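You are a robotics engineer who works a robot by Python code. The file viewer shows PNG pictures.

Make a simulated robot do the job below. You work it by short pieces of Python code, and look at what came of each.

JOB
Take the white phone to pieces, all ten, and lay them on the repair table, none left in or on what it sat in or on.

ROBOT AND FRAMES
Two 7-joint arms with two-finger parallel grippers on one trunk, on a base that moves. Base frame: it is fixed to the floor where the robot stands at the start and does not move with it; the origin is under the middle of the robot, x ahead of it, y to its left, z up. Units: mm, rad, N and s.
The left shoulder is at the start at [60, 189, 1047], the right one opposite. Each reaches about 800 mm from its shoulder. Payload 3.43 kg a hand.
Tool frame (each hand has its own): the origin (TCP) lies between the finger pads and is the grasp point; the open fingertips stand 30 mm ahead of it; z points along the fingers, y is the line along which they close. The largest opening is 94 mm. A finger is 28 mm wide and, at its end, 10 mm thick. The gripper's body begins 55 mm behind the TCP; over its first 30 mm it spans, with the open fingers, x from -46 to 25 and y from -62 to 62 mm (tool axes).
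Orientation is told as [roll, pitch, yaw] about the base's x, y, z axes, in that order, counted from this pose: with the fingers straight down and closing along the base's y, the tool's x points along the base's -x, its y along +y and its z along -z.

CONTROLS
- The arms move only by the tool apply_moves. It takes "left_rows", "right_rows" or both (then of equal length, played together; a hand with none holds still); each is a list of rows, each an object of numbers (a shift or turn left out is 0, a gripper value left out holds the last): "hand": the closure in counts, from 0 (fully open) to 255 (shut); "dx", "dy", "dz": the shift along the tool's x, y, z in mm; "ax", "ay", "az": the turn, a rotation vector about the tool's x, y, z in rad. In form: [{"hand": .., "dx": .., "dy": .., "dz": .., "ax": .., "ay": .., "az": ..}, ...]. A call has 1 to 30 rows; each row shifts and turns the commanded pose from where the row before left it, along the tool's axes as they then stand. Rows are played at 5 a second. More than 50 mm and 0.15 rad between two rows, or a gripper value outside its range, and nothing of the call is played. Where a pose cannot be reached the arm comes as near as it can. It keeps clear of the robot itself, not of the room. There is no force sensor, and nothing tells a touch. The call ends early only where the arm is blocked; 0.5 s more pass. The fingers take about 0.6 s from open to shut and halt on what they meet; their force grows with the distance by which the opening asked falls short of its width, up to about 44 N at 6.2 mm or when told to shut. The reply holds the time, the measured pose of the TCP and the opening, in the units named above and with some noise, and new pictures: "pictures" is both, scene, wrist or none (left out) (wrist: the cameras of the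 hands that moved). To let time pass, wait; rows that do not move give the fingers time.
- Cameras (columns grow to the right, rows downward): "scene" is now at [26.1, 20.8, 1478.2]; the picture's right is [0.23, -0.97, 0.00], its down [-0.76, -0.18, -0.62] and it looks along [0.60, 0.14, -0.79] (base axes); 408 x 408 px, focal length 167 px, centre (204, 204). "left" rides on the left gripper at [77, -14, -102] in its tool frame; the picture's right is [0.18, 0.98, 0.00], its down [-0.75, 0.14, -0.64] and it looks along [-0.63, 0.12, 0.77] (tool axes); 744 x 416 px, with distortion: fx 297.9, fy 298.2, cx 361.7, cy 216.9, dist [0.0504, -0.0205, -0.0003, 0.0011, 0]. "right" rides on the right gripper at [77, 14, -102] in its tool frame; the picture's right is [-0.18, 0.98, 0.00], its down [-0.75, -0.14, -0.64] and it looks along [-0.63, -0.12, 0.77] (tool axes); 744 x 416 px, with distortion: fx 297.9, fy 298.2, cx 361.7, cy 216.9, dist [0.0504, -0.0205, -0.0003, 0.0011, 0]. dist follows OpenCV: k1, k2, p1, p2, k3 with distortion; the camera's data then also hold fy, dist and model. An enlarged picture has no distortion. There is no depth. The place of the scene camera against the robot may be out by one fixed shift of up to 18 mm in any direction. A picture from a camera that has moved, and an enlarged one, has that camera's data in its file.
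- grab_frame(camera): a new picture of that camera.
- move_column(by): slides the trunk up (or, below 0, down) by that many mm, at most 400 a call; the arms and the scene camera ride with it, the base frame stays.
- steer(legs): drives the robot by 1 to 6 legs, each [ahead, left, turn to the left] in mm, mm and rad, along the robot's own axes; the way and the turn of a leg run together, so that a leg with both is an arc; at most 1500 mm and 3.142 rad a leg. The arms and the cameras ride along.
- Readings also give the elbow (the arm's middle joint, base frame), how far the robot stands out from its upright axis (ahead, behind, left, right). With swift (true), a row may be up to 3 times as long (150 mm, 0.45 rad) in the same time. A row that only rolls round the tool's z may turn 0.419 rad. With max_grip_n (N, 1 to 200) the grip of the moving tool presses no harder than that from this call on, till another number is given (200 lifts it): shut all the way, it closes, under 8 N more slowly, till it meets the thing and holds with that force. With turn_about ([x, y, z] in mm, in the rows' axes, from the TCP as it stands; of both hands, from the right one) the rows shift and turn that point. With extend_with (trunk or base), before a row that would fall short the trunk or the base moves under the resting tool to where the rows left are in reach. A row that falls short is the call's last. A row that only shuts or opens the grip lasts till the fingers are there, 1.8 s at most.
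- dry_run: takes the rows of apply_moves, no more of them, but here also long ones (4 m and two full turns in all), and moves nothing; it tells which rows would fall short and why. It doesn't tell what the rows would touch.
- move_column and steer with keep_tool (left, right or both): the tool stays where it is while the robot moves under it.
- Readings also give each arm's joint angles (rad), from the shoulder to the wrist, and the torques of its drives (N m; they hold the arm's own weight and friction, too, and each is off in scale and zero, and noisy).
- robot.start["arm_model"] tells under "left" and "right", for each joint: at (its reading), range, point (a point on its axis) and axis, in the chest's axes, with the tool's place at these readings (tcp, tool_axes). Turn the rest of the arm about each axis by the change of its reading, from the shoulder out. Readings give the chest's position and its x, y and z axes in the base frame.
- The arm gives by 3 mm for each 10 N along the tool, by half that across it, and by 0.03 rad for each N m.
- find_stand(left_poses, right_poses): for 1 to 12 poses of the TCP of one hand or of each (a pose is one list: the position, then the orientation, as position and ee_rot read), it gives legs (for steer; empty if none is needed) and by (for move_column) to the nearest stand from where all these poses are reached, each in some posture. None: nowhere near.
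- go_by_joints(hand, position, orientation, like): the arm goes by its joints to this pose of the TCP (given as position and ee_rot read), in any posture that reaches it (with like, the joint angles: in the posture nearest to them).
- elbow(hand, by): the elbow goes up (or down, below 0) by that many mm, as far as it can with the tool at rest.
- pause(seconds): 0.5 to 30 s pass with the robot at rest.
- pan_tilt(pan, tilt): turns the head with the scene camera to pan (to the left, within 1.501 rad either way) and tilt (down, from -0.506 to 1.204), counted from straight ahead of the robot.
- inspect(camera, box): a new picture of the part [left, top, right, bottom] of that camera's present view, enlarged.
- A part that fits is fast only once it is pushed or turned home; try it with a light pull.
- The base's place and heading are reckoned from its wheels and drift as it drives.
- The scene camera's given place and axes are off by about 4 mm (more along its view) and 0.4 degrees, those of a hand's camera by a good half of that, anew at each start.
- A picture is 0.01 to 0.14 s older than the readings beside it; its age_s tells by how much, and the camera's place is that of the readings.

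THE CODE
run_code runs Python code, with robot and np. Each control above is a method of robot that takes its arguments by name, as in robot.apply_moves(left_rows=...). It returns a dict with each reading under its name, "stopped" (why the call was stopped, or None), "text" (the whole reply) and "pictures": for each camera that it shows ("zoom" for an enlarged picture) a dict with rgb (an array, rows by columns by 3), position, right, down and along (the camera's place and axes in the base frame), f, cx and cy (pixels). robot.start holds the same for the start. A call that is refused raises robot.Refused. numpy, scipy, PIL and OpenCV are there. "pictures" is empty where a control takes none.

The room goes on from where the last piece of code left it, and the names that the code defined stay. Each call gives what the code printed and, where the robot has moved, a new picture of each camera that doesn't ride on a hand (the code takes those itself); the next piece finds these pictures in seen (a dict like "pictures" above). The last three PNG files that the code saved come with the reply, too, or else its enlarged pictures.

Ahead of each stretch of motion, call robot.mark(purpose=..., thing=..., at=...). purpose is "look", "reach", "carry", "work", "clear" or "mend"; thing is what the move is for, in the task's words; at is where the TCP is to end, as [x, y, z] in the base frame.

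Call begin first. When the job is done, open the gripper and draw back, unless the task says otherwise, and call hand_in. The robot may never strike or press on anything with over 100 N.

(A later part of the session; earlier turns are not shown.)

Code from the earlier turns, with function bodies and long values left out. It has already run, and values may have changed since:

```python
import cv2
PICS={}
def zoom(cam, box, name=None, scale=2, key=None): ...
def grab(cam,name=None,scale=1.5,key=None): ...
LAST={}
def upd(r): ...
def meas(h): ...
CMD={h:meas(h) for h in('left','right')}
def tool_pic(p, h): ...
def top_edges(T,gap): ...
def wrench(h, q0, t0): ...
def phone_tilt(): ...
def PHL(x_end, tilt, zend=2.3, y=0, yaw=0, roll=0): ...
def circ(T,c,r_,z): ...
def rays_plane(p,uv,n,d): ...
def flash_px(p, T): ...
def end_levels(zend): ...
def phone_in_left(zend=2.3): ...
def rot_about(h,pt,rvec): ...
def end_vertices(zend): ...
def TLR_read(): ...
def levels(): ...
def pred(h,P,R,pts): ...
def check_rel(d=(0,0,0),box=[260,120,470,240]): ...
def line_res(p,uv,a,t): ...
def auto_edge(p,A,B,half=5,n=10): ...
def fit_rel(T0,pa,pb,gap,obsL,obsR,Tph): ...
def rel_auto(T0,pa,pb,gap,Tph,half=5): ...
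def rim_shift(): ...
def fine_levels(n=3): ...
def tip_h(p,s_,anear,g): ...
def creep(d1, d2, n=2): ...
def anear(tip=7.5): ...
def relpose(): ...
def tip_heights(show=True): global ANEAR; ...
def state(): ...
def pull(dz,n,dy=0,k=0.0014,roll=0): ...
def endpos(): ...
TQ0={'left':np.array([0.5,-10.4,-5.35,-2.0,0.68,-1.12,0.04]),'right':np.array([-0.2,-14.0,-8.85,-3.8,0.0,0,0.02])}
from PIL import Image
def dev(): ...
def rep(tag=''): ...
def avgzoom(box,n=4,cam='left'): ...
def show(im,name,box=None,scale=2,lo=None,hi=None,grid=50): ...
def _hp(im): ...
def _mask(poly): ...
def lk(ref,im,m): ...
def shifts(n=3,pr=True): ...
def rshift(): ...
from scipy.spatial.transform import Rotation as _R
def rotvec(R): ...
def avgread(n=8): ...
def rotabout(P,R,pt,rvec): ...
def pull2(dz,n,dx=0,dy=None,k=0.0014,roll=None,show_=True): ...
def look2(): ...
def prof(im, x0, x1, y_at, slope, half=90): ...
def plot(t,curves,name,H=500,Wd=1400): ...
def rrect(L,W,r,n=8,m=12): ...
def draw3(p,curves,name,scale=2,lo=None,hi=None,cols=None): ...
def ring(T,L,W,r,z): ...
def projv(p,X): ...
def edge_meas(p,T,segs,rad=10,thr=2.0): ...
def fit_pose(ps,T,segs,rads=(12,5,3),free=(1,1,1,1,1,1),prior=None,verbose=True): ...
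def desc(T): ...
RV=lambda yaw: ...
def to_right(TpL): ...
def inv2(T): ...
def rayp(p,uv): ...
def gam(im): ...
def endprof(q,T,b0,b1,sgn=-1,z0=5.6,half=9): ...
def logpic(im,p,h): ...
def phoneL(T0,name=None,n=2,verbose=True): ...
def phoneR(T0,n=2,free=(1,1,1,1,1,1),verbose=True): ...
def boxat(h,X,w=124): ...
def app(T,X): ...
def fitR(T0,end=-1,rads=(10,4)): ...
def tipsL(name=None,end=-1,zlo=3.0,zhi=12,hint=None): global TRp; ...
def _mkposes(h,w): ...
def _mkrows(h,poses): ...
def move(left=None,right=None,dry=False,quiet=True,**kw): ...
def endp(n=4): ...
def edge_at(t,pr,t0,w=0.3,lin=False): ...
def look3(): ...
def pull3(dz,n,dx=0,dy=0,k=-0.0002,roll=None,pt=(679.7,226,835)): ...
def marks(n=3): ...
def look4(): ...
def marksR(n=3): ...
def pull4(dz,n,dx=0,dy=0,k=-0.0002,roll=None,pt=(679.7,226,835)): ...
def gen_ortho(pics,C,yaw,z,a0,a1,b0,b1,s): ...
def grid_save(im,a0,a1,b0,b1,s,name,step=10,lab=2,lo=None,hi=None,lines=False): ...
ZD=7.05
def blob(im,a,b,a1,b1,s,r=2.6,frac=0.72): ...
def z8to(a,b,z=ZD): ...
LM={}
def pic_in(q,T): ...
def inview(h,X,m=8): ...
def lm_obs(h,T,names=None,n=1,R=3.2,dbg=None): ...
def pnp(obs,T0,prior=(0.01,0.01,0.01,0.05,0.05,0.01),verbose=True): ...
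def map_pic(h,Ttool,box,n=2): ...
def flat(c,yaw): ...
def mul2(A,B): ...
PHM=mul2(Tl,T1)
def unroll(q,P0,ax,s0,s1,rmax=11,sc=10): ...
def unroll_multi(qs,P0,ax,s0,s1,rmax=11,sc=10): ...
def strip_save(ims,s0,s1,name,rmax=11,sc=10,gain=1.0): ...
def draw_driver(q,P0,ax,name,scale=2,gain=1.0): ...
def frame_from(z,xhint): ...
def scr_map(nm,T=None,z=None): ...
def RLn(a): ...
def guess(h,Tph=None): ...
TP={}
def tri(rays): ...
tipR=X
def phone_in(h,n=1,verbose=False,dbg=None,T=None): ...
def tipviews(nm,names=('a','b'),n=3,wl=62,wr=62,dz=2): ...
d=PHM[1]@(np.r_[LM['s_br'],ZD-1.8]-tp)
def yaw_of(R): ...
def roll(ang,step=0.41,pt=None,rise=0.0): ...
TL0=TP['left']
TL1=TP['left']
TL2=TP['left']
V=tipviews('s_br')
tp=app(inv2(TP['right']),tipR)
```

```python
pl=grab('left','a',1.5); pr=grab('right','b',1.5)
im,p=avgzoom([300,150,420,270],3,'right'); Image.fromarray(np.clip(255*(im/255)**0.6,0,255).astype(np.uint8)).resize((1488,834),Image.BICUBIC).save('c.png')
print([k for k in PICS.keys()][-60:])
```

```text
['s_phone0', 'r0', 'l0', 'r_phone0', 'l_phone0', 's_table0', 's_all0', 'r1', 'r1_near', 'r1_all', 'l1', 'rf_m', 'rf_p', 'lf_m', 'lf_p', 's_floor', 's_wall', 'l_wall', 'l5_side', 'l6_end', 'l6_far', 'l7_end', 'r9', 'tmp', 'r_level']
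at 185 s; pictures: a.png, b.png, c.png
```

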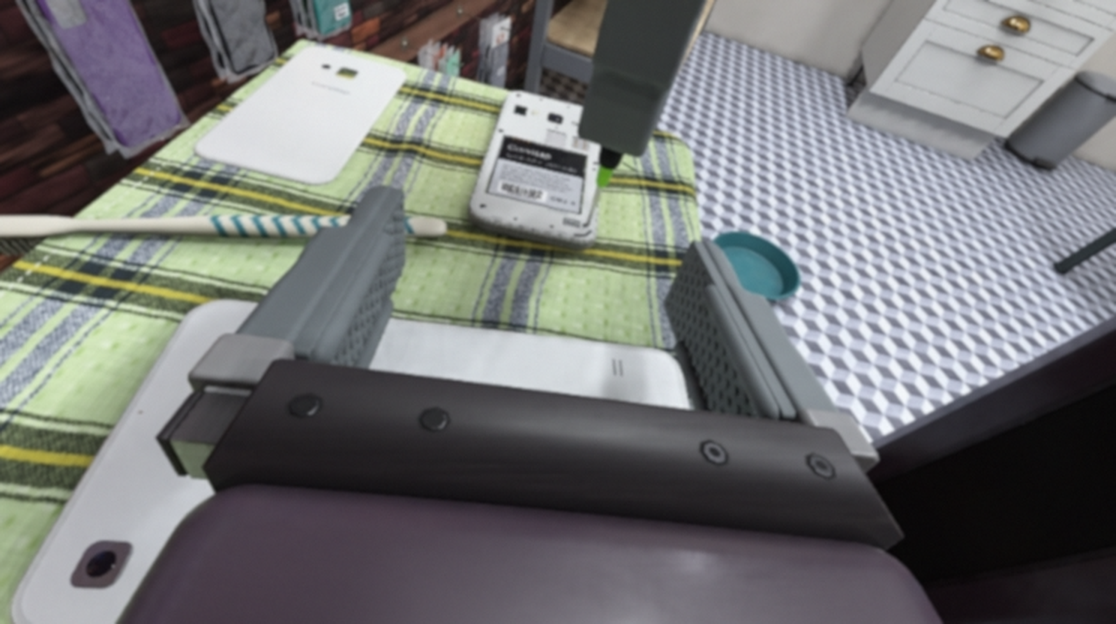

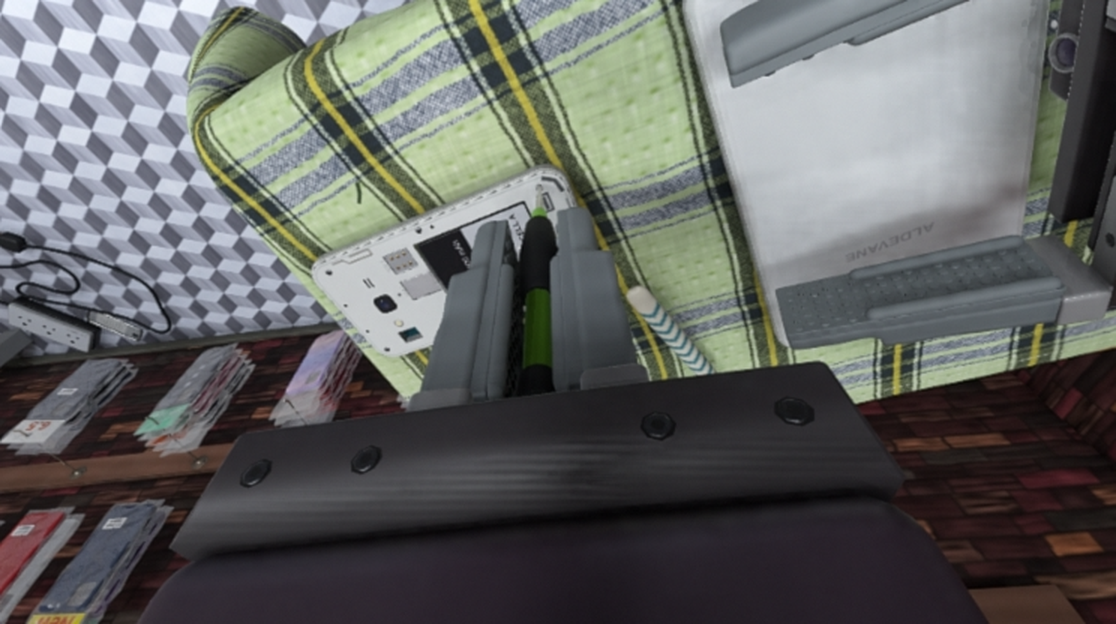

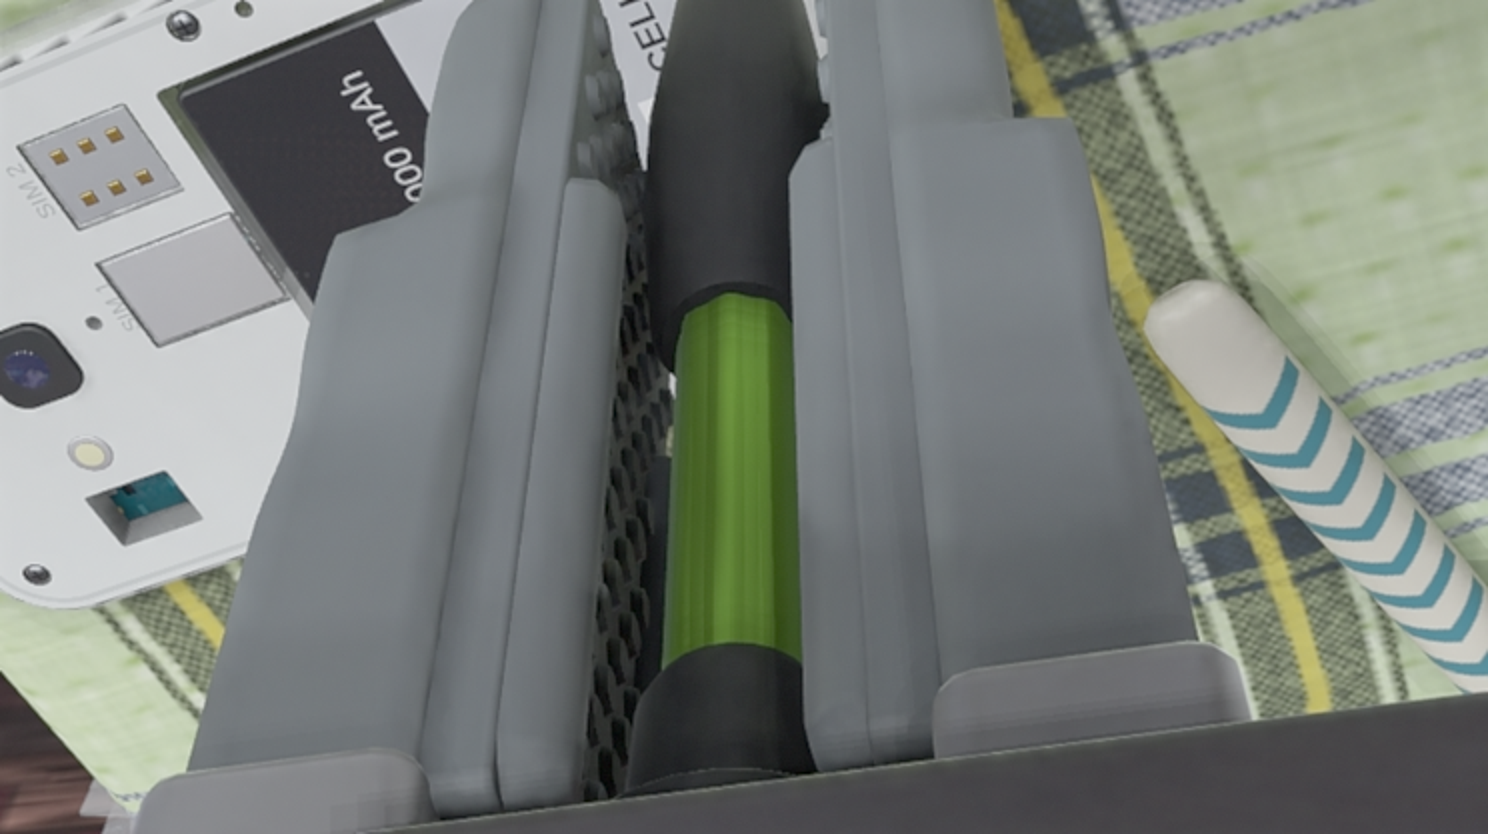

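```python
T_RL=mul2(TP['right'],inv2(TP['left']))
tiles=[]
for zc in (25,0,-25,-50,-65):
    X=app(T_RL,np.array([[-20,-47,zc-15],[20,-47,zc+15],[-20,-47,zc+15],[20,-47,zc-15.]]))
    im,p=avgzoom(boxat('right',X,w=124),3,'right'); q_=tool_pic(p,'right'); q_['rgb']=im; tiles.append(pic_in(q_,T_RL))
def plane_img(pics,O,e1,e2,r1,r2,s):
    A=np.arange(r1[0],r1[1],1/s)+.5/s; B=np.arange(r2[0],r2[1],1/s)+.5/s; AA,BB=np.meshgrid(A,B)
    X=np.array(O)+AA[...,None]*np.array(e1)+BB[...,None]*np.array(e2); out=np.zeros(AA.shape+(3,),np.float32); best=np.zeros(AA.shape)
    for p in pics:
        dz=(X-p['position'])@p['along']; uv=projv(p,X); H,W=p['rgb'].shape[:2]
        ok=(dz>0)&(uv[...,0]>1)&(uv[...,0]<W-1)&(uv[...,1]>1)&(uv[...,1]<H-1); sc=np.where(ok,p['f']/np.maximum(dz,1),0)
        im=cv2.remap(p['rgb'].astype(np.float32),(uv[...,0]-.5).astype(np.float32),(uv[...,1]-.5).astype(np.float32),cv2.INTER_CUBIC); m=sc>best; out[m]=im[m]; best[m]=sc[m]
    return out
def plane_save(o,r1,r2,s,name,g=0.7,step=10):
    im=np.clip(255*(np.clip(o,0,255)/255)**g,0,255).astype(np.uint8).copy()
    for a in range(int(np.ceil(r1[0]/step))*step,int(r1[1])+1,step):
        x=int((a-r1[0])*s); cv2.line(im,(x,0),(x,12),(255,0,0),1); cv2.putText(im,str(a),(x+2,24),cv2.FONT_HERSHEY_SIMPLEX,0.5,(255,0,0),1)
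        for b in range(int(np.ceil(r2[0]/step))*step,int(r2[1])+1,step): cv2.circle(im,(x,int((b-r2[0])*s)),1,(255,0,0),-1)
    for b in range(int(np.ceil(r2[0]/step))*step,int(r2[1])+1,step):
        y=int((b-r2[0])*s); cv2.line(im,(0,y),(12,y),(255,0,0),1); cv2.putText(im,str(b),(14,y+5),cv2.FONT_HERSHEY_SIMPLEX,0.5,(255,0,0),1)
    Image.fromarray(im).save(name+'.png')
o=plane_img(tiles,[0,-47,0],[0,0,1],[1,0,0],(-75,40),(-35,35),12); plane_save(o,(-75,40),(-35,35),12,'a')
z=zoom('right',[500,120,744,257],'b',2)
print(np.round(tiles[0]['position'],1))
```

```text
[146.4  97.1  34.6]
at 185 s; pictures: a.png, b.png
```

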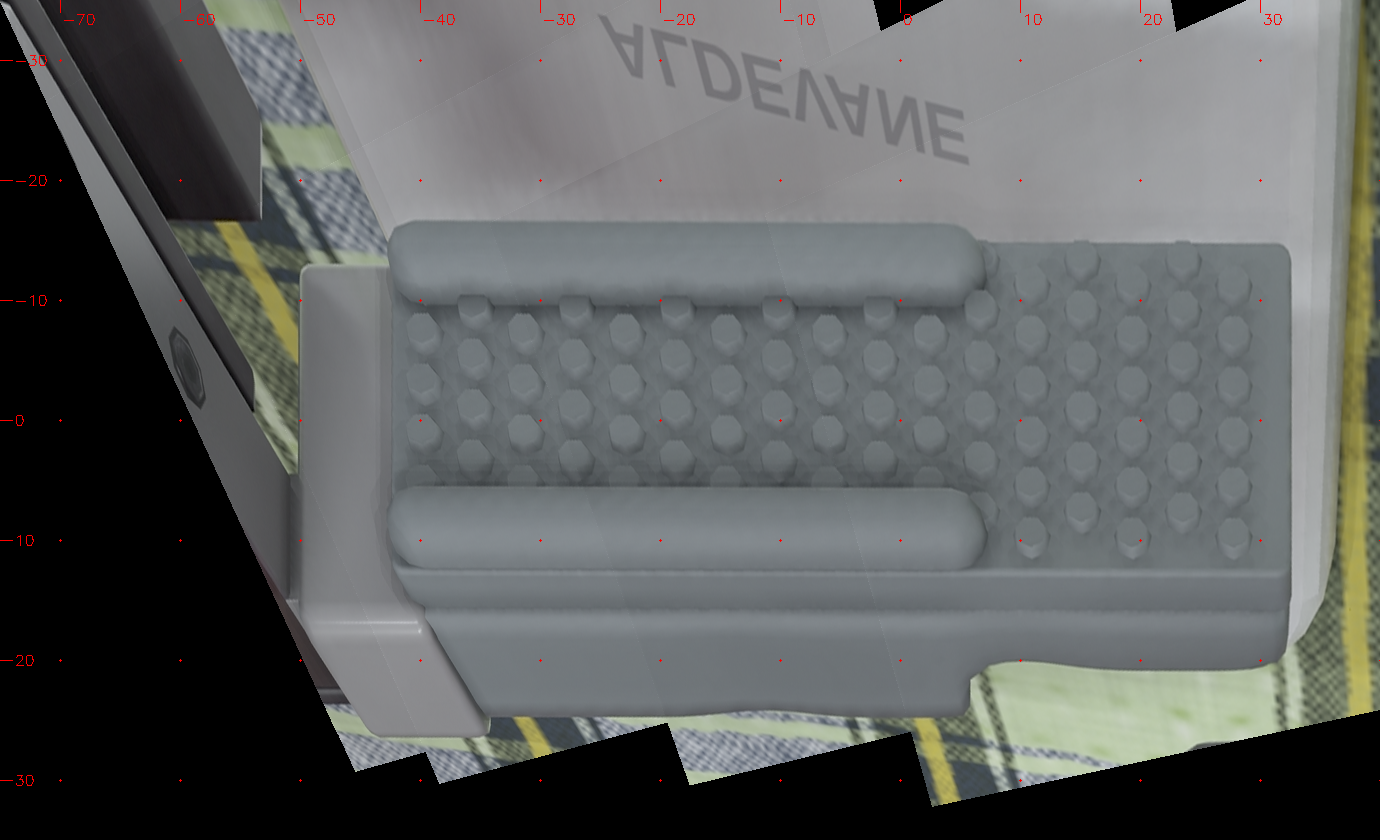

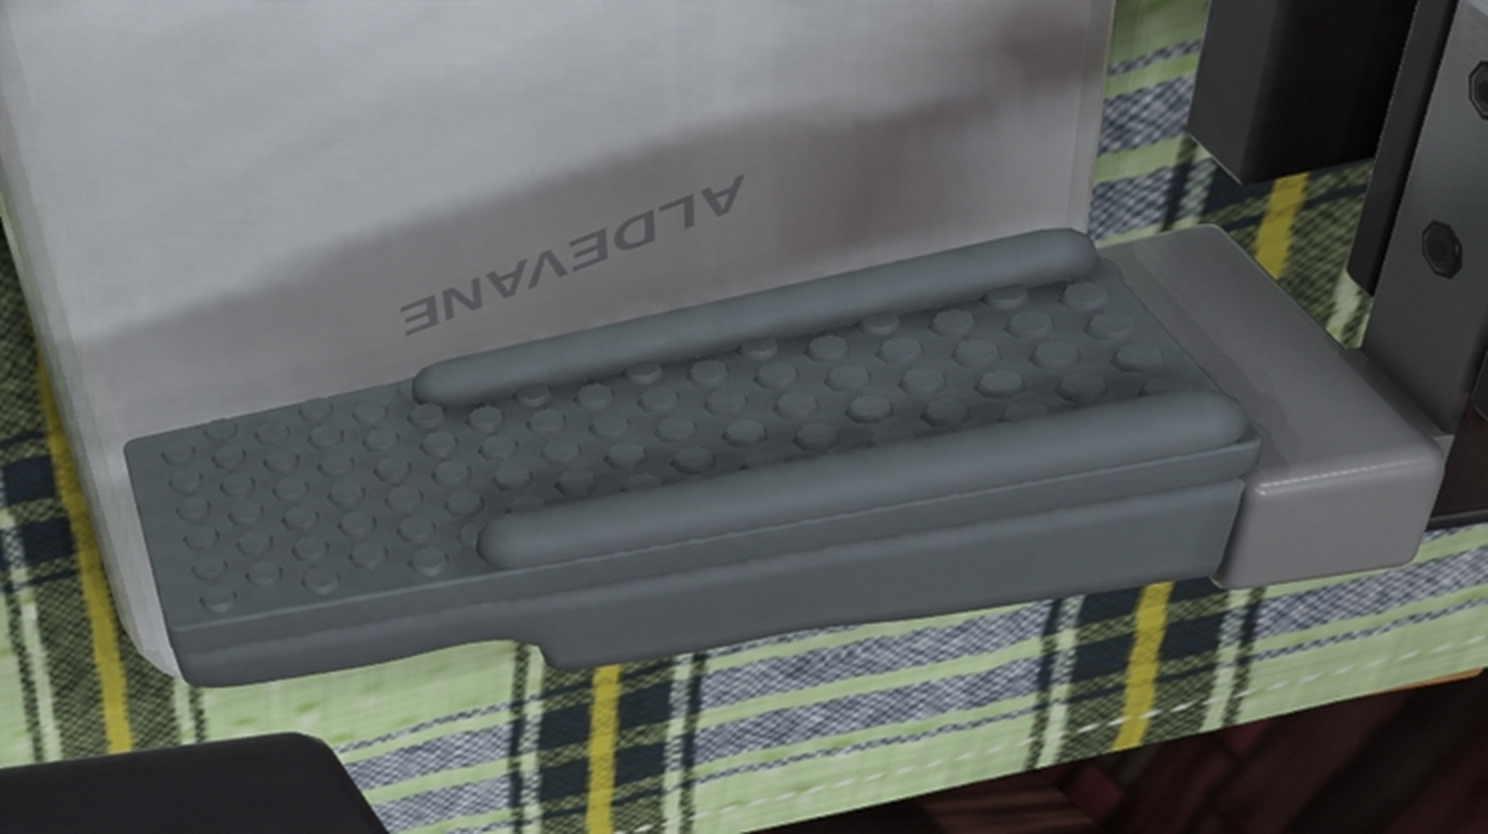

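```python
X,e=tri([rayp(V['left'],(585/1.5,374.5/1.5)),rayp(V['right'],(569/1.5,264/1.5))]); print('tip ph',X-np.r_[LM['s_br'],ZD],e,'tool',app(TP['right'],X))
robot.mark(purpose='mend',thing='screwdriver: slide the grip down onto its rubber body',at=[float(v) for v in CMD['right'][0]+[-1.1,0.1,-8]])
r=move(right=[dict(gap=0,n=2),dict(d=[-1.1,0.14,-7.5],n=5)],max_grip_n=5)
print(LAST['right_finger_gap']); rep()
phone_in('right'); phone_in('left',T=TP['left'])
print('TCP height over deck',app(inv2(TP['right']),np.array([-1.25,-0.55,0]))-np.r_[LM['s_br'],ZD])
V=tipviews('s_br')
im,p=avgzoom([300,150,420,270],3,'right'); Image.fromarray(np.clip(255*(im/255)**0.6,0,255).astype(np.uint8)).resize((1116,626),Image.BICUBIC).save('c.png')
```

```text
tip ph [-0.608 -1.071 -0.166] [0.056, 0.056] tool [-0.108 -0.368 85.761]
12.8
 devL [ 0.2 -0.6 -1.6] devR [-0.1   0.45  1.36] 
   FL [-0.51 -0.39  0.27  0.06 -0.01  0.1 ] FR [-0.5   1.87 -2.81 -0.49 -0.23 -0.07]
TCP height over deck [ 0.8   -0.805 77.985]
at 186 s; pictures: scene, a.png, b.png, c.png
```

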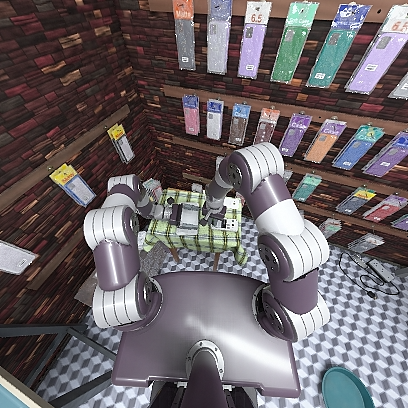

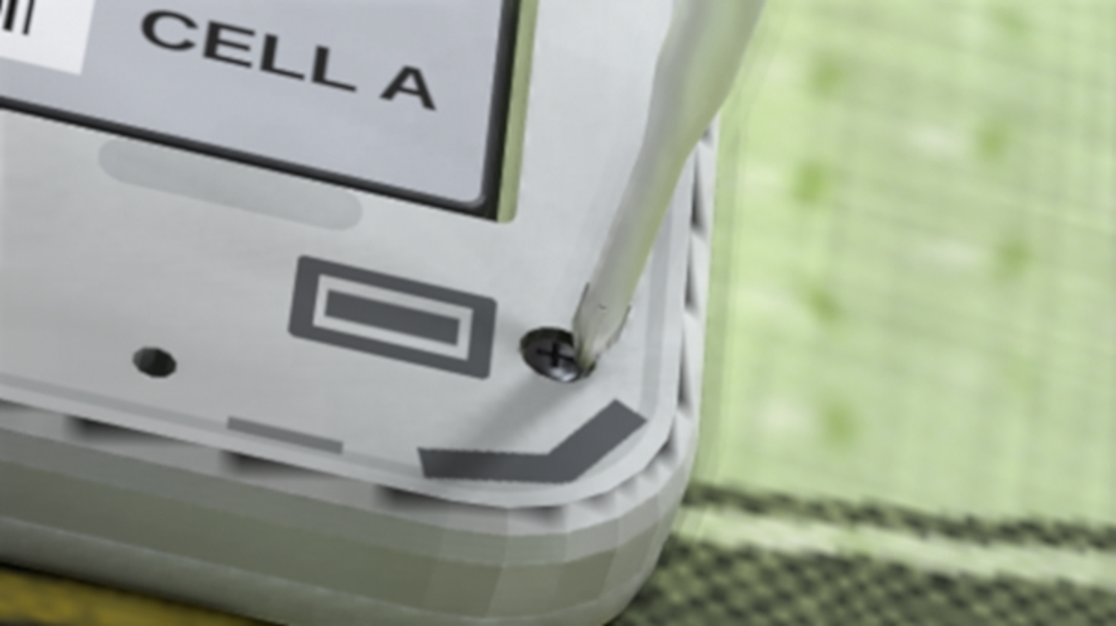

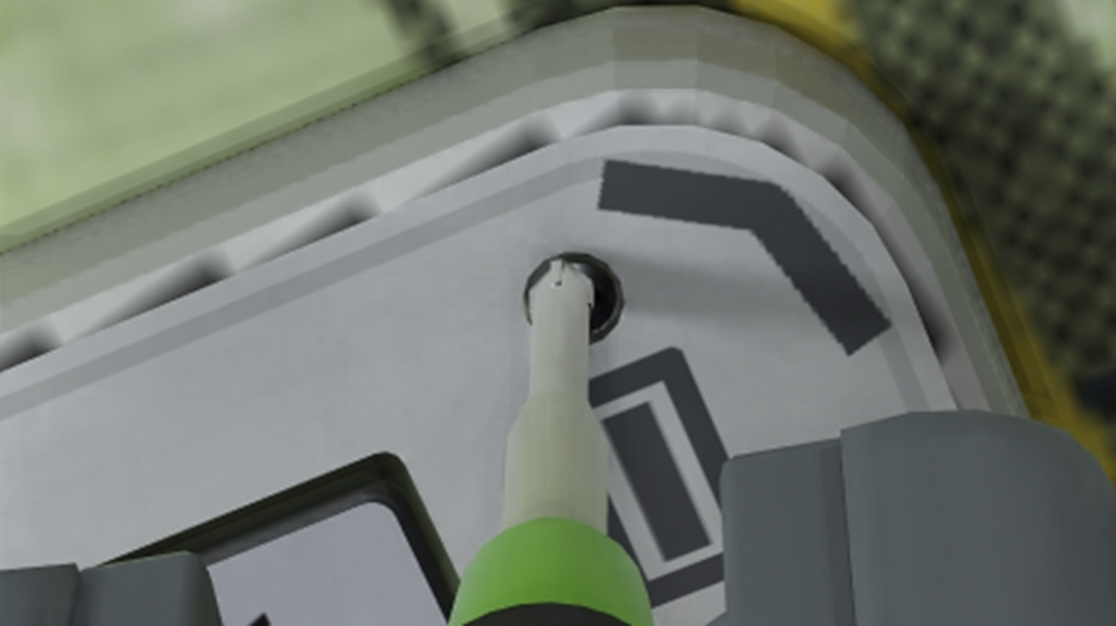

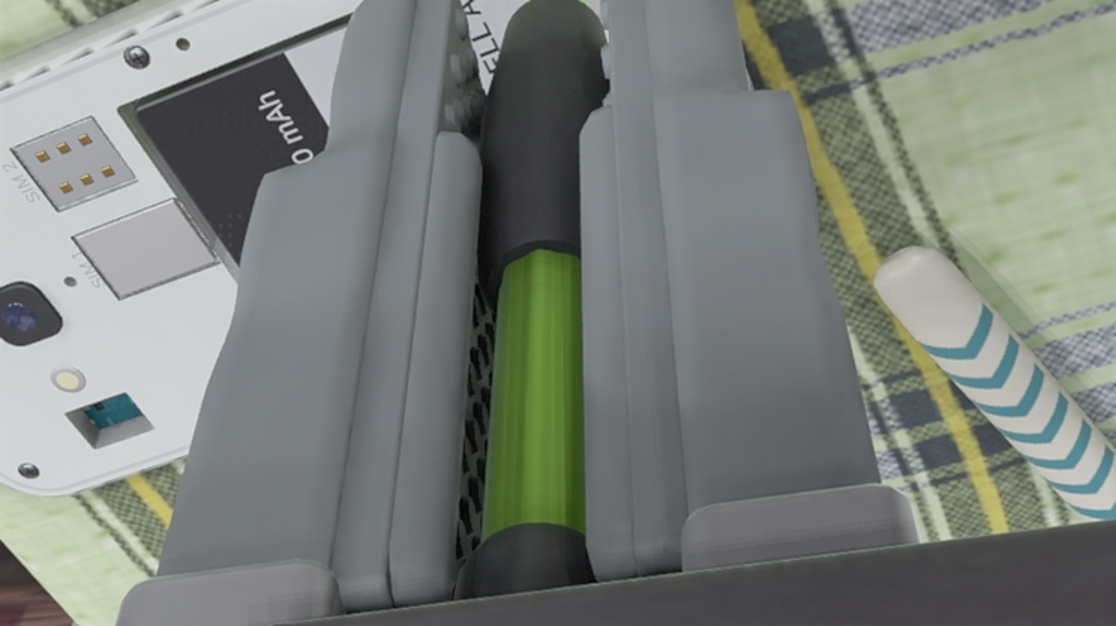

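```python
X,e=tri([rayp(V['left'],(587/1.5,370/1.5)),rayp(V['right'],(559/1.5,262/1.5))]); print('tip ph',X-np.r_[LM['s_br'],ZD],e,'tool',app(TP['right'],X))
tipR=app(TP['right'],X)
def drv_pics(n=3):
    T_RL=mul2(TP['right'],inv2(TP['left']))
    im,p=avgzoom(boxat('left',app(inv2(T_RL),np.array([[0,0,82.],[0,0,25]])),w=80),n,'left'); q2=tool_pic(p,'left'); q2['rgb']=im; q2=pic_in(q2,inv2(T_RL))
    im,p=avgzoom([254,120,464,270],n,'right'); q3=tool_pic(p,'right'); q3['rgb']=im
    return q2,q3
q2,q3=drv_pics()
ax=np.array([4,-0.3,-53.])-tipR; ax/=np.linalg.norm(ax)
_=draw_driver(q2,tipR,ax,'a'); _=draw_driver(q3,tipR,ax,'b')
```

```text
tip ph [ 0.051 -1.378 -0.465] [0.033, 0.033] tool [-1.26  -0.282 78.455]
at 186 s; pictures: a.png, b.png
```

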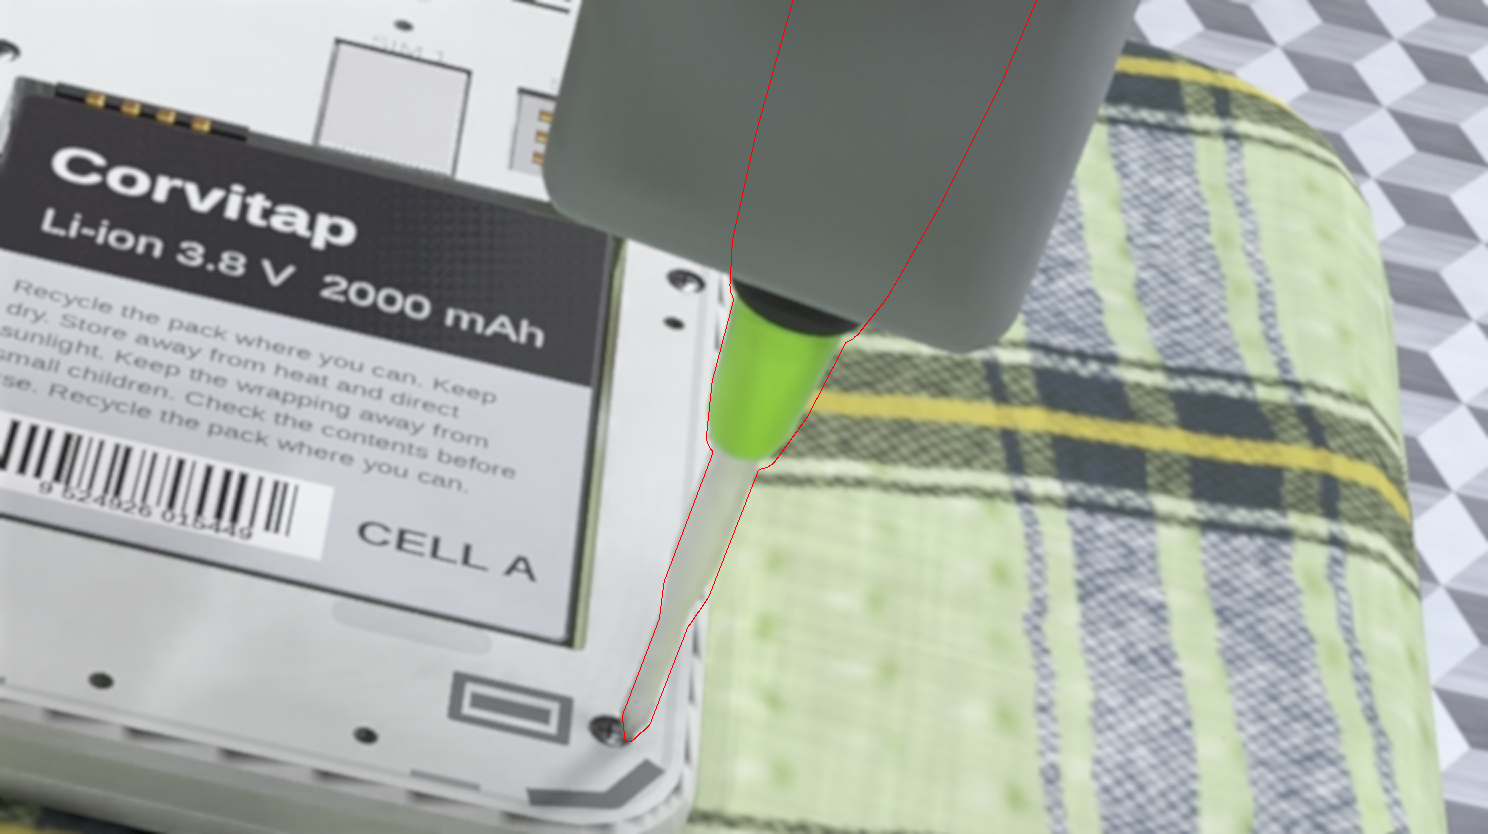

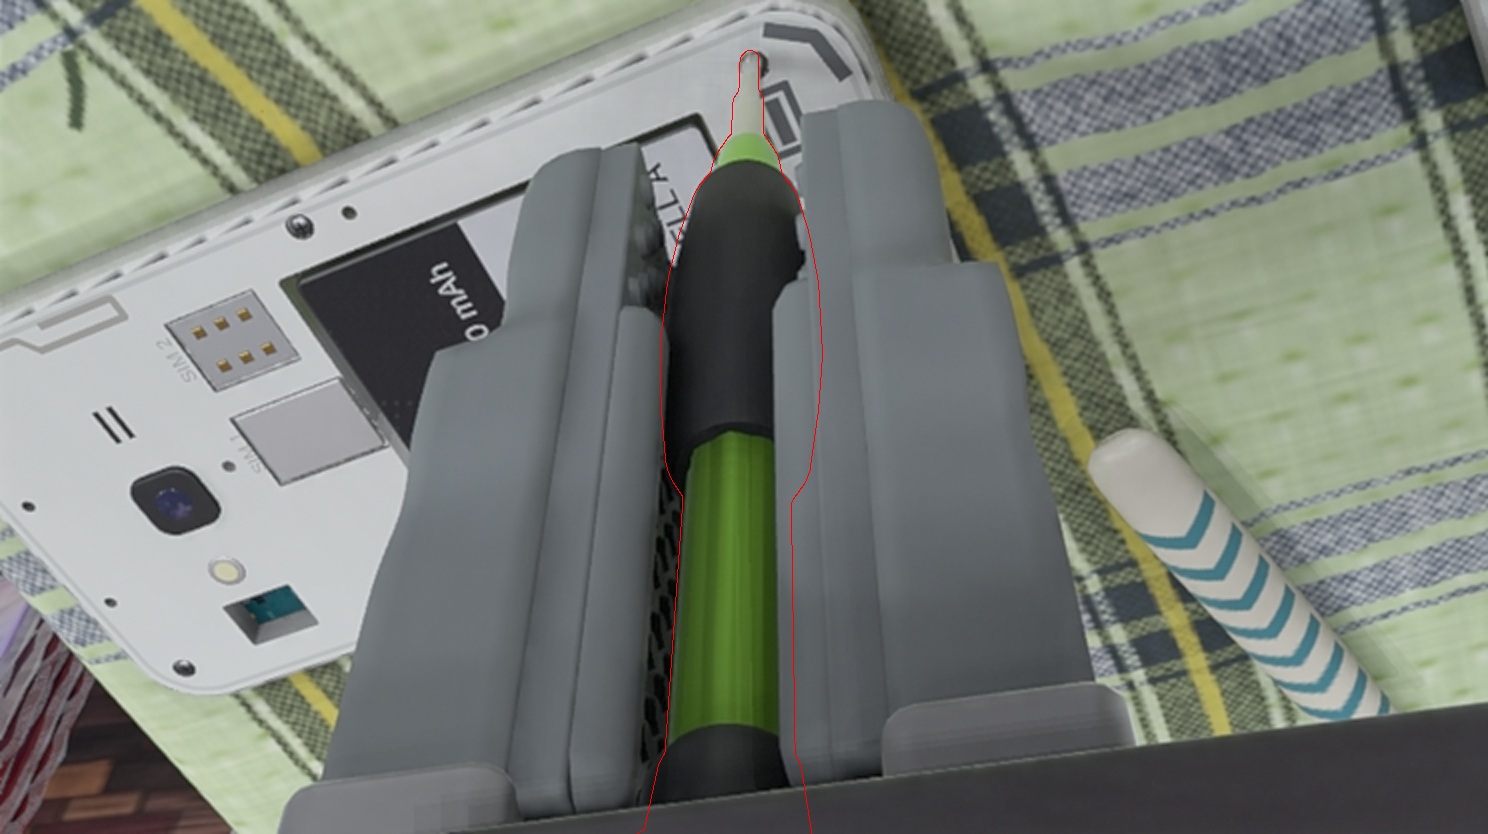

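```python
for s_,r_,uv in ((113,4.3,(722,724)),(83,5.0,(735,423))):
    o,d=rayp(q3,np.array(uv)/2); X=o+d*((78.45-s_-o[2])/d[2]); print(s_,np.round(X-[r_,r_*0.18,0],2))
robot.mark(purpose='work',thing='first screw',at=[float(v) for v in CMD['right'][0]+[1,0,3.5]])
r=move(right=[dict(gap=0,n=2),dict(d=[0.6,0,3.8],n=1)],max_grip_n=200)
print(LAST['right_finger_gap'])
phone_in('right'); phone_in('left',T=TP['left']); T1=TP['right']
V1=tipviews('s_br',names=(None,None))
r=roll(-2.1,pt=np.zeros(3))
phone_in('right'); T2=TP['right']; D=mul2(T1,inv2(T2)); 
# fixed line of the motion, in the tool frame
w=rotvec(D[1]); print('axis',w/np.linalg.norm(w),np.linalg.norm(w))
for zz in (0,78.5):
    A=(D[1]-np.eye(3)); c=np.linalg.lstsq(A[:2,:2],-(D[0]+A[:,2]*zz)[:2],rcond=None)[0]; print(zz,'centre',np.round(c,2),'dz',round(float(app(D,np.r_[c,zz])[2]-zz),2))
V=tipviews('s_br')
tp=app(inv2(TP['right']),tipR); print('tip',tp-np.r_[LM['s_br'],ZD],{h:np.round(projv(V[h],tp)*1.5,1) for h in V})
```

```text
113 [  3.58  -0.62 -34.55]
83 [ 2.41 -0.38 -4.55]
11.6
axis [0.004 0.003 1.   ] 2.100140554959266
0 centre [-1.59 -0.31] dz -1.25
78.5 centre [-1.29 -0.09] dz -1.25
tip [-0.205 -0.728  2.95 ] {'left': array([581. , 309.7]), 'right': array([541.4, 350.7])}
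at 189 s; pictures: scene, a.png, b.png
```

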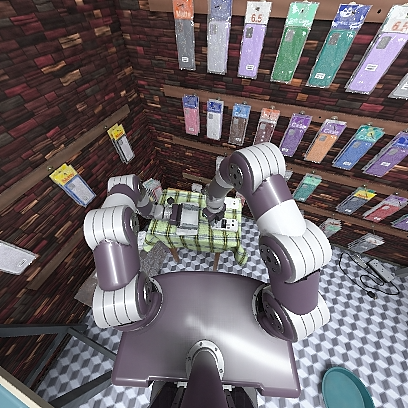

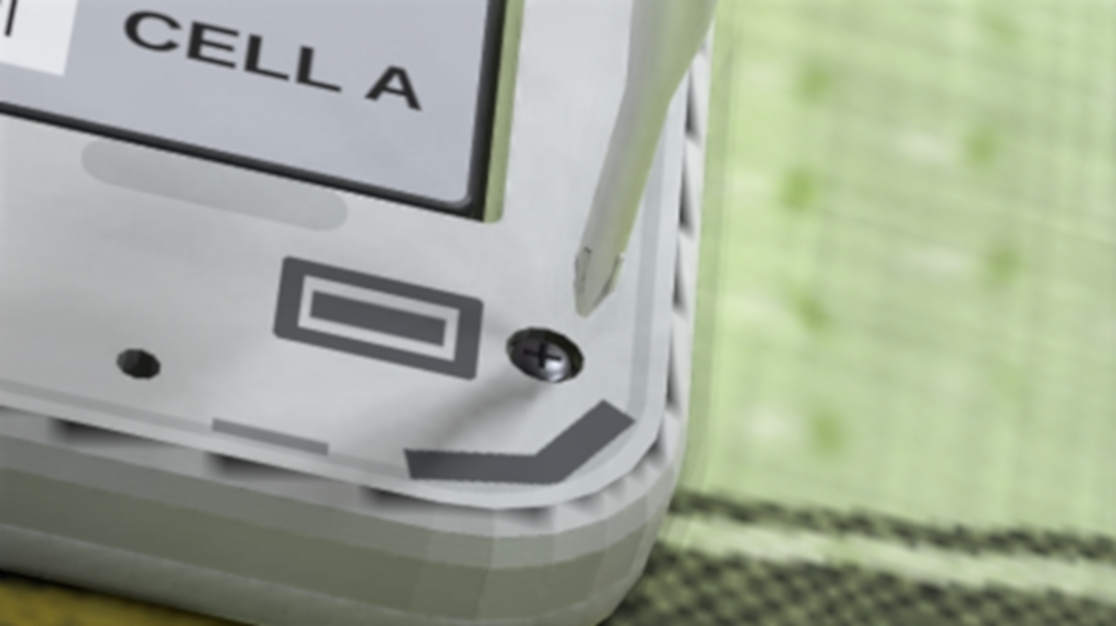

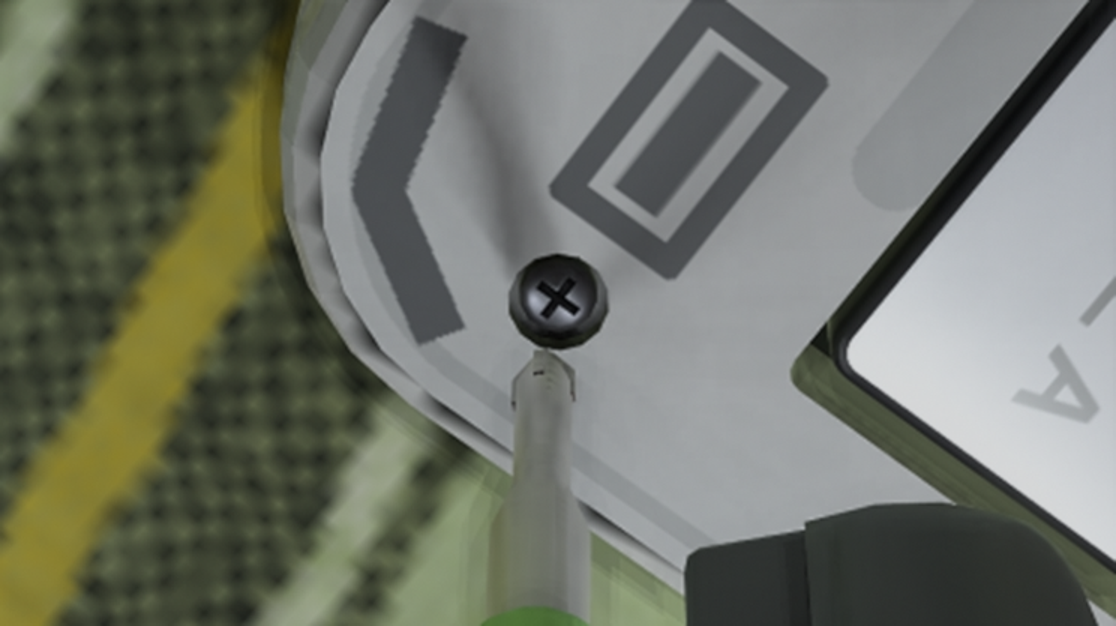

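```python
X,e=tri([rayp(V['left'],(582/1.5,314/1.5)),rayp(V['right'],(542/1.5,353/1.5))]); print('tip ph',X-np.r_[LM['s_br'],ZD],e,'tool',app(TP['right'],X))
tipR=app(TP['right'],X); cR=np.array([-1.29,-0.2,tipR[2]])
def phone_map():
    P,R=CMD['left']; return mul2(TLmap,TP['left'])
TLmap=mul2(PHM,inv2(TL0))
PH=phone_map(); print(np.round(PH[0],2),np.round(rotvec(PH[1]),4))
tp=app(inv2(TP['right']),(tipR+cR)/2); d=PH[1]@(np.r_[LM['s_br'],ZD-1.7]-tp); print(d)
robot.mark(purpose='work',thing='first screw',at=[float(v) for v in CMD['right'][0]+d])
r=move(right=[dict(d=[d[0],d[1],d[2]*0.4],n=1),dict(d=[0,0,d[2]*0.6],n=1)])
phone_in('right'); print('tip',np.round(app(inv2(TP['right']),tipR)-np.r_[LM['s_br'],ZD],2))
TL1=phone_in('left',T=TP['left'])
r=roll(1.2,pt=np.zeros(3))
phone_in('right'); TL2=phone_in('left',T=TL1); print('phone moved',np.round(mul2(inv2(TL1),TL2)[0],2),np.round(rotvec(mul2(inv2(TL1),TL2)[1]),4))
print('tip',np.round(app(inv2(TP['right']),tipR)-np.r_[LM['s_br'],ZD],2)); 
V=tipviews('s_br')
tp=app(inv2(TP['right']),tipR); print({h:np.round(projv(V[h],tp)*1.5,1) for h in V})
```

```text
tip ph [-0.062 -0.871  2.637] [0.022, 0.022] tool [-1.462 -0.288 78.767]
[661.84  57.21 729.36] [-0.002 -0.005 -1.653]
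[ 0.777 -0.178 -4.335]
tip [-0.42 -0.13  0.06]
few landmarks right 3
phone moved [-0.01 -0.04  0.24] [ 0.003 -0.001  0.002]
tip [ 0.03 -0.13 -0.28]
{'left': array([562.6, 354.5]), 'right': array([560. , 298.3])}
at 191 s; pictures: scene, a.png, b.png
```

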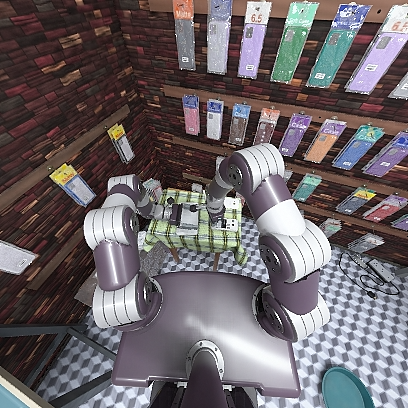

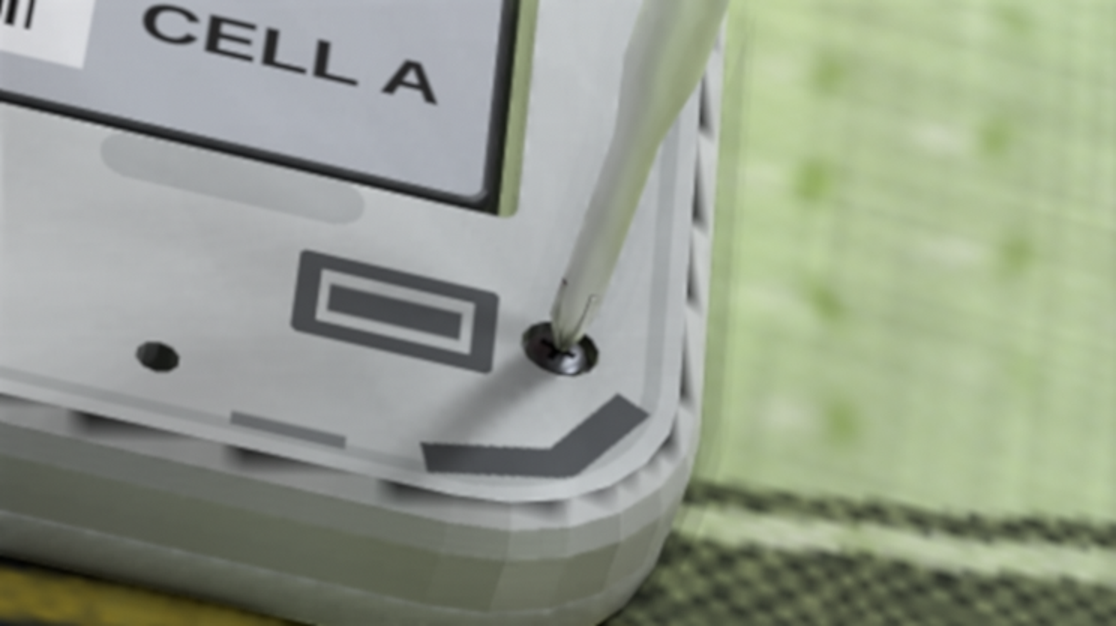

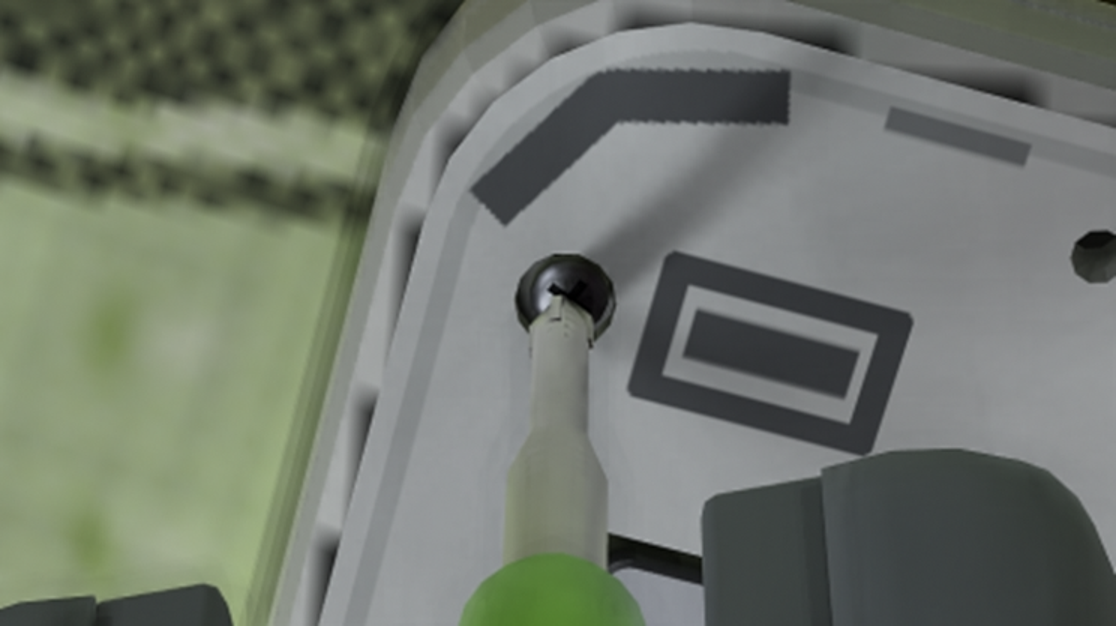

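```python
J7=robot.start['arm_model']['right']
try: print([j['range'] for j in J7['joints']])
except Exception as e: print(J7.keys() if hasattr(J7,'keys') else type(J7))
j7=LAST['right_joint angles'][6]; print(j7,yaw_of(CMD['right'][1]))
PHM=phone_map(); 
r=roll(j7+2.88,pt=np.zeros(3))
print(np.round(LAST['right_joint angles'],2))
TL1=TP['left']; phone_in('right'); TL2=phone_in('left',T=TL1); print('phone moved',np.round(mul2(inv2(TL1),TL2)[0],2),np.round(rotvec(mul2(inv2(TL1),TL2)[1]),4))
print('tip',np.round(app(inv2(TP['right']),tipR)-np.r_[LM['s_br'],ZD],2)); 
V=tipviews('s_br')
```

```text
dict_keys(['at', 'range', 'point', 'axis', 'slides', 'tcp', 'tool_axes'])
1.649 -1.1999999999999997
[-0.46  0.58  0.4   1.72  0.01  0.44 -2.88]
phone moved [-0.55 -0.49 -0.09] [-0.    -0.    -0.009]
tip [-0.27  0.14  0.22]
at 194 s; pictures: scene, a.png, b.png
```

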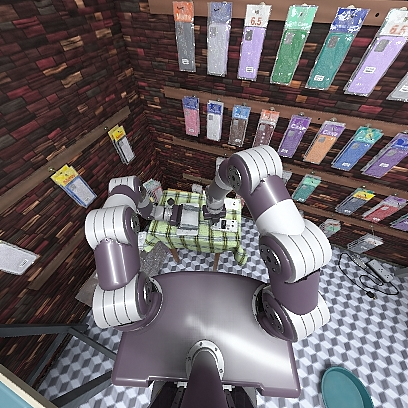

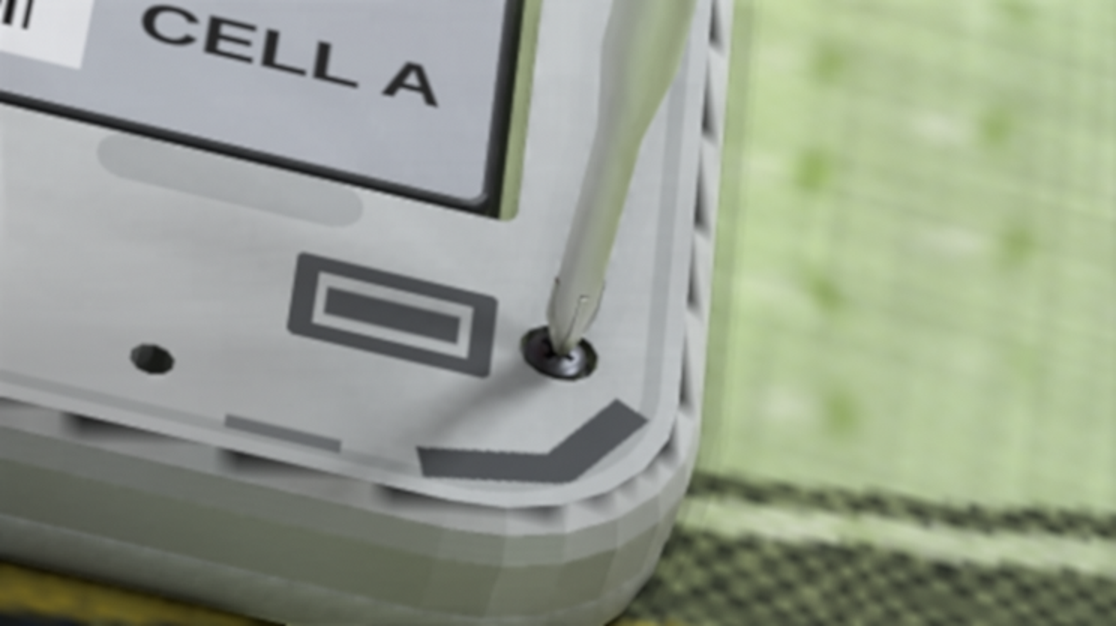

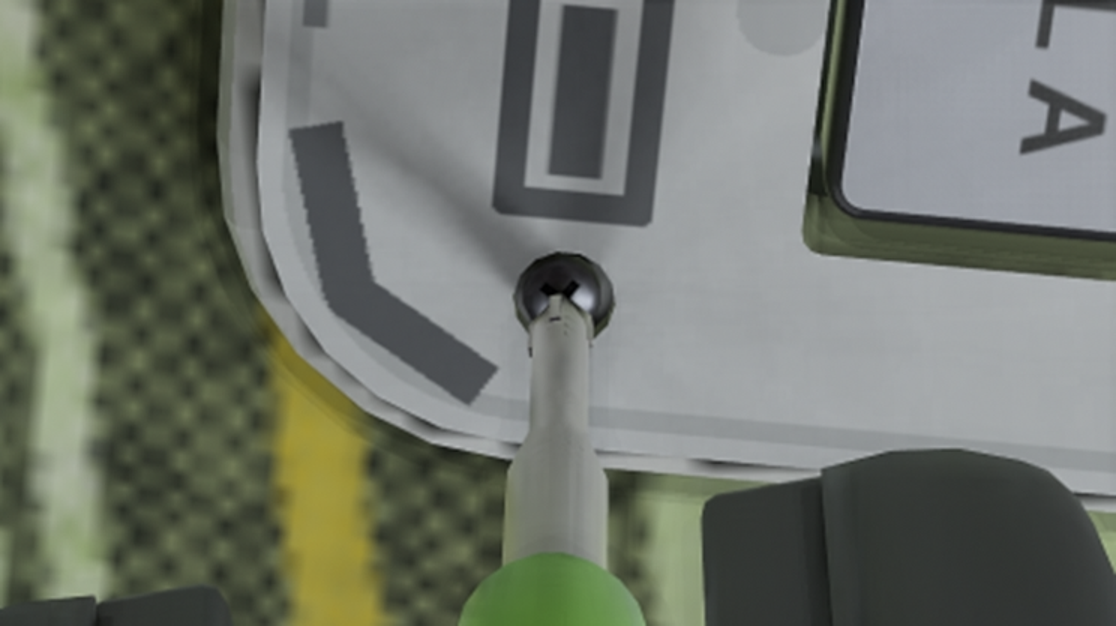

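```python
print(np.round(J7['range'],2).tolist())
PHM=phone_map()
def screw_z(nm,V):
    pass
r=move(right=[dict(d=[0,0,4.5],n=1)])
phone_in('right'); print('tip',np.round(app(inv2(TP['right']),tipR)-np.r_[LM['s_br'],ZD],2)); 
V=tipviews('s_br',wl=40,wr=40)
```

```text
[[-2.25, 2.25], [-0.31, 2.71], [-0.45, 1.66], [0.03, 2.57], [-2.86, 2.86], [-2.01, 0.96], [-3.0, 3.0]]
tip [0.43 0.09 1.48]
at 194 s; pictures: scene, a.png, b.png
```

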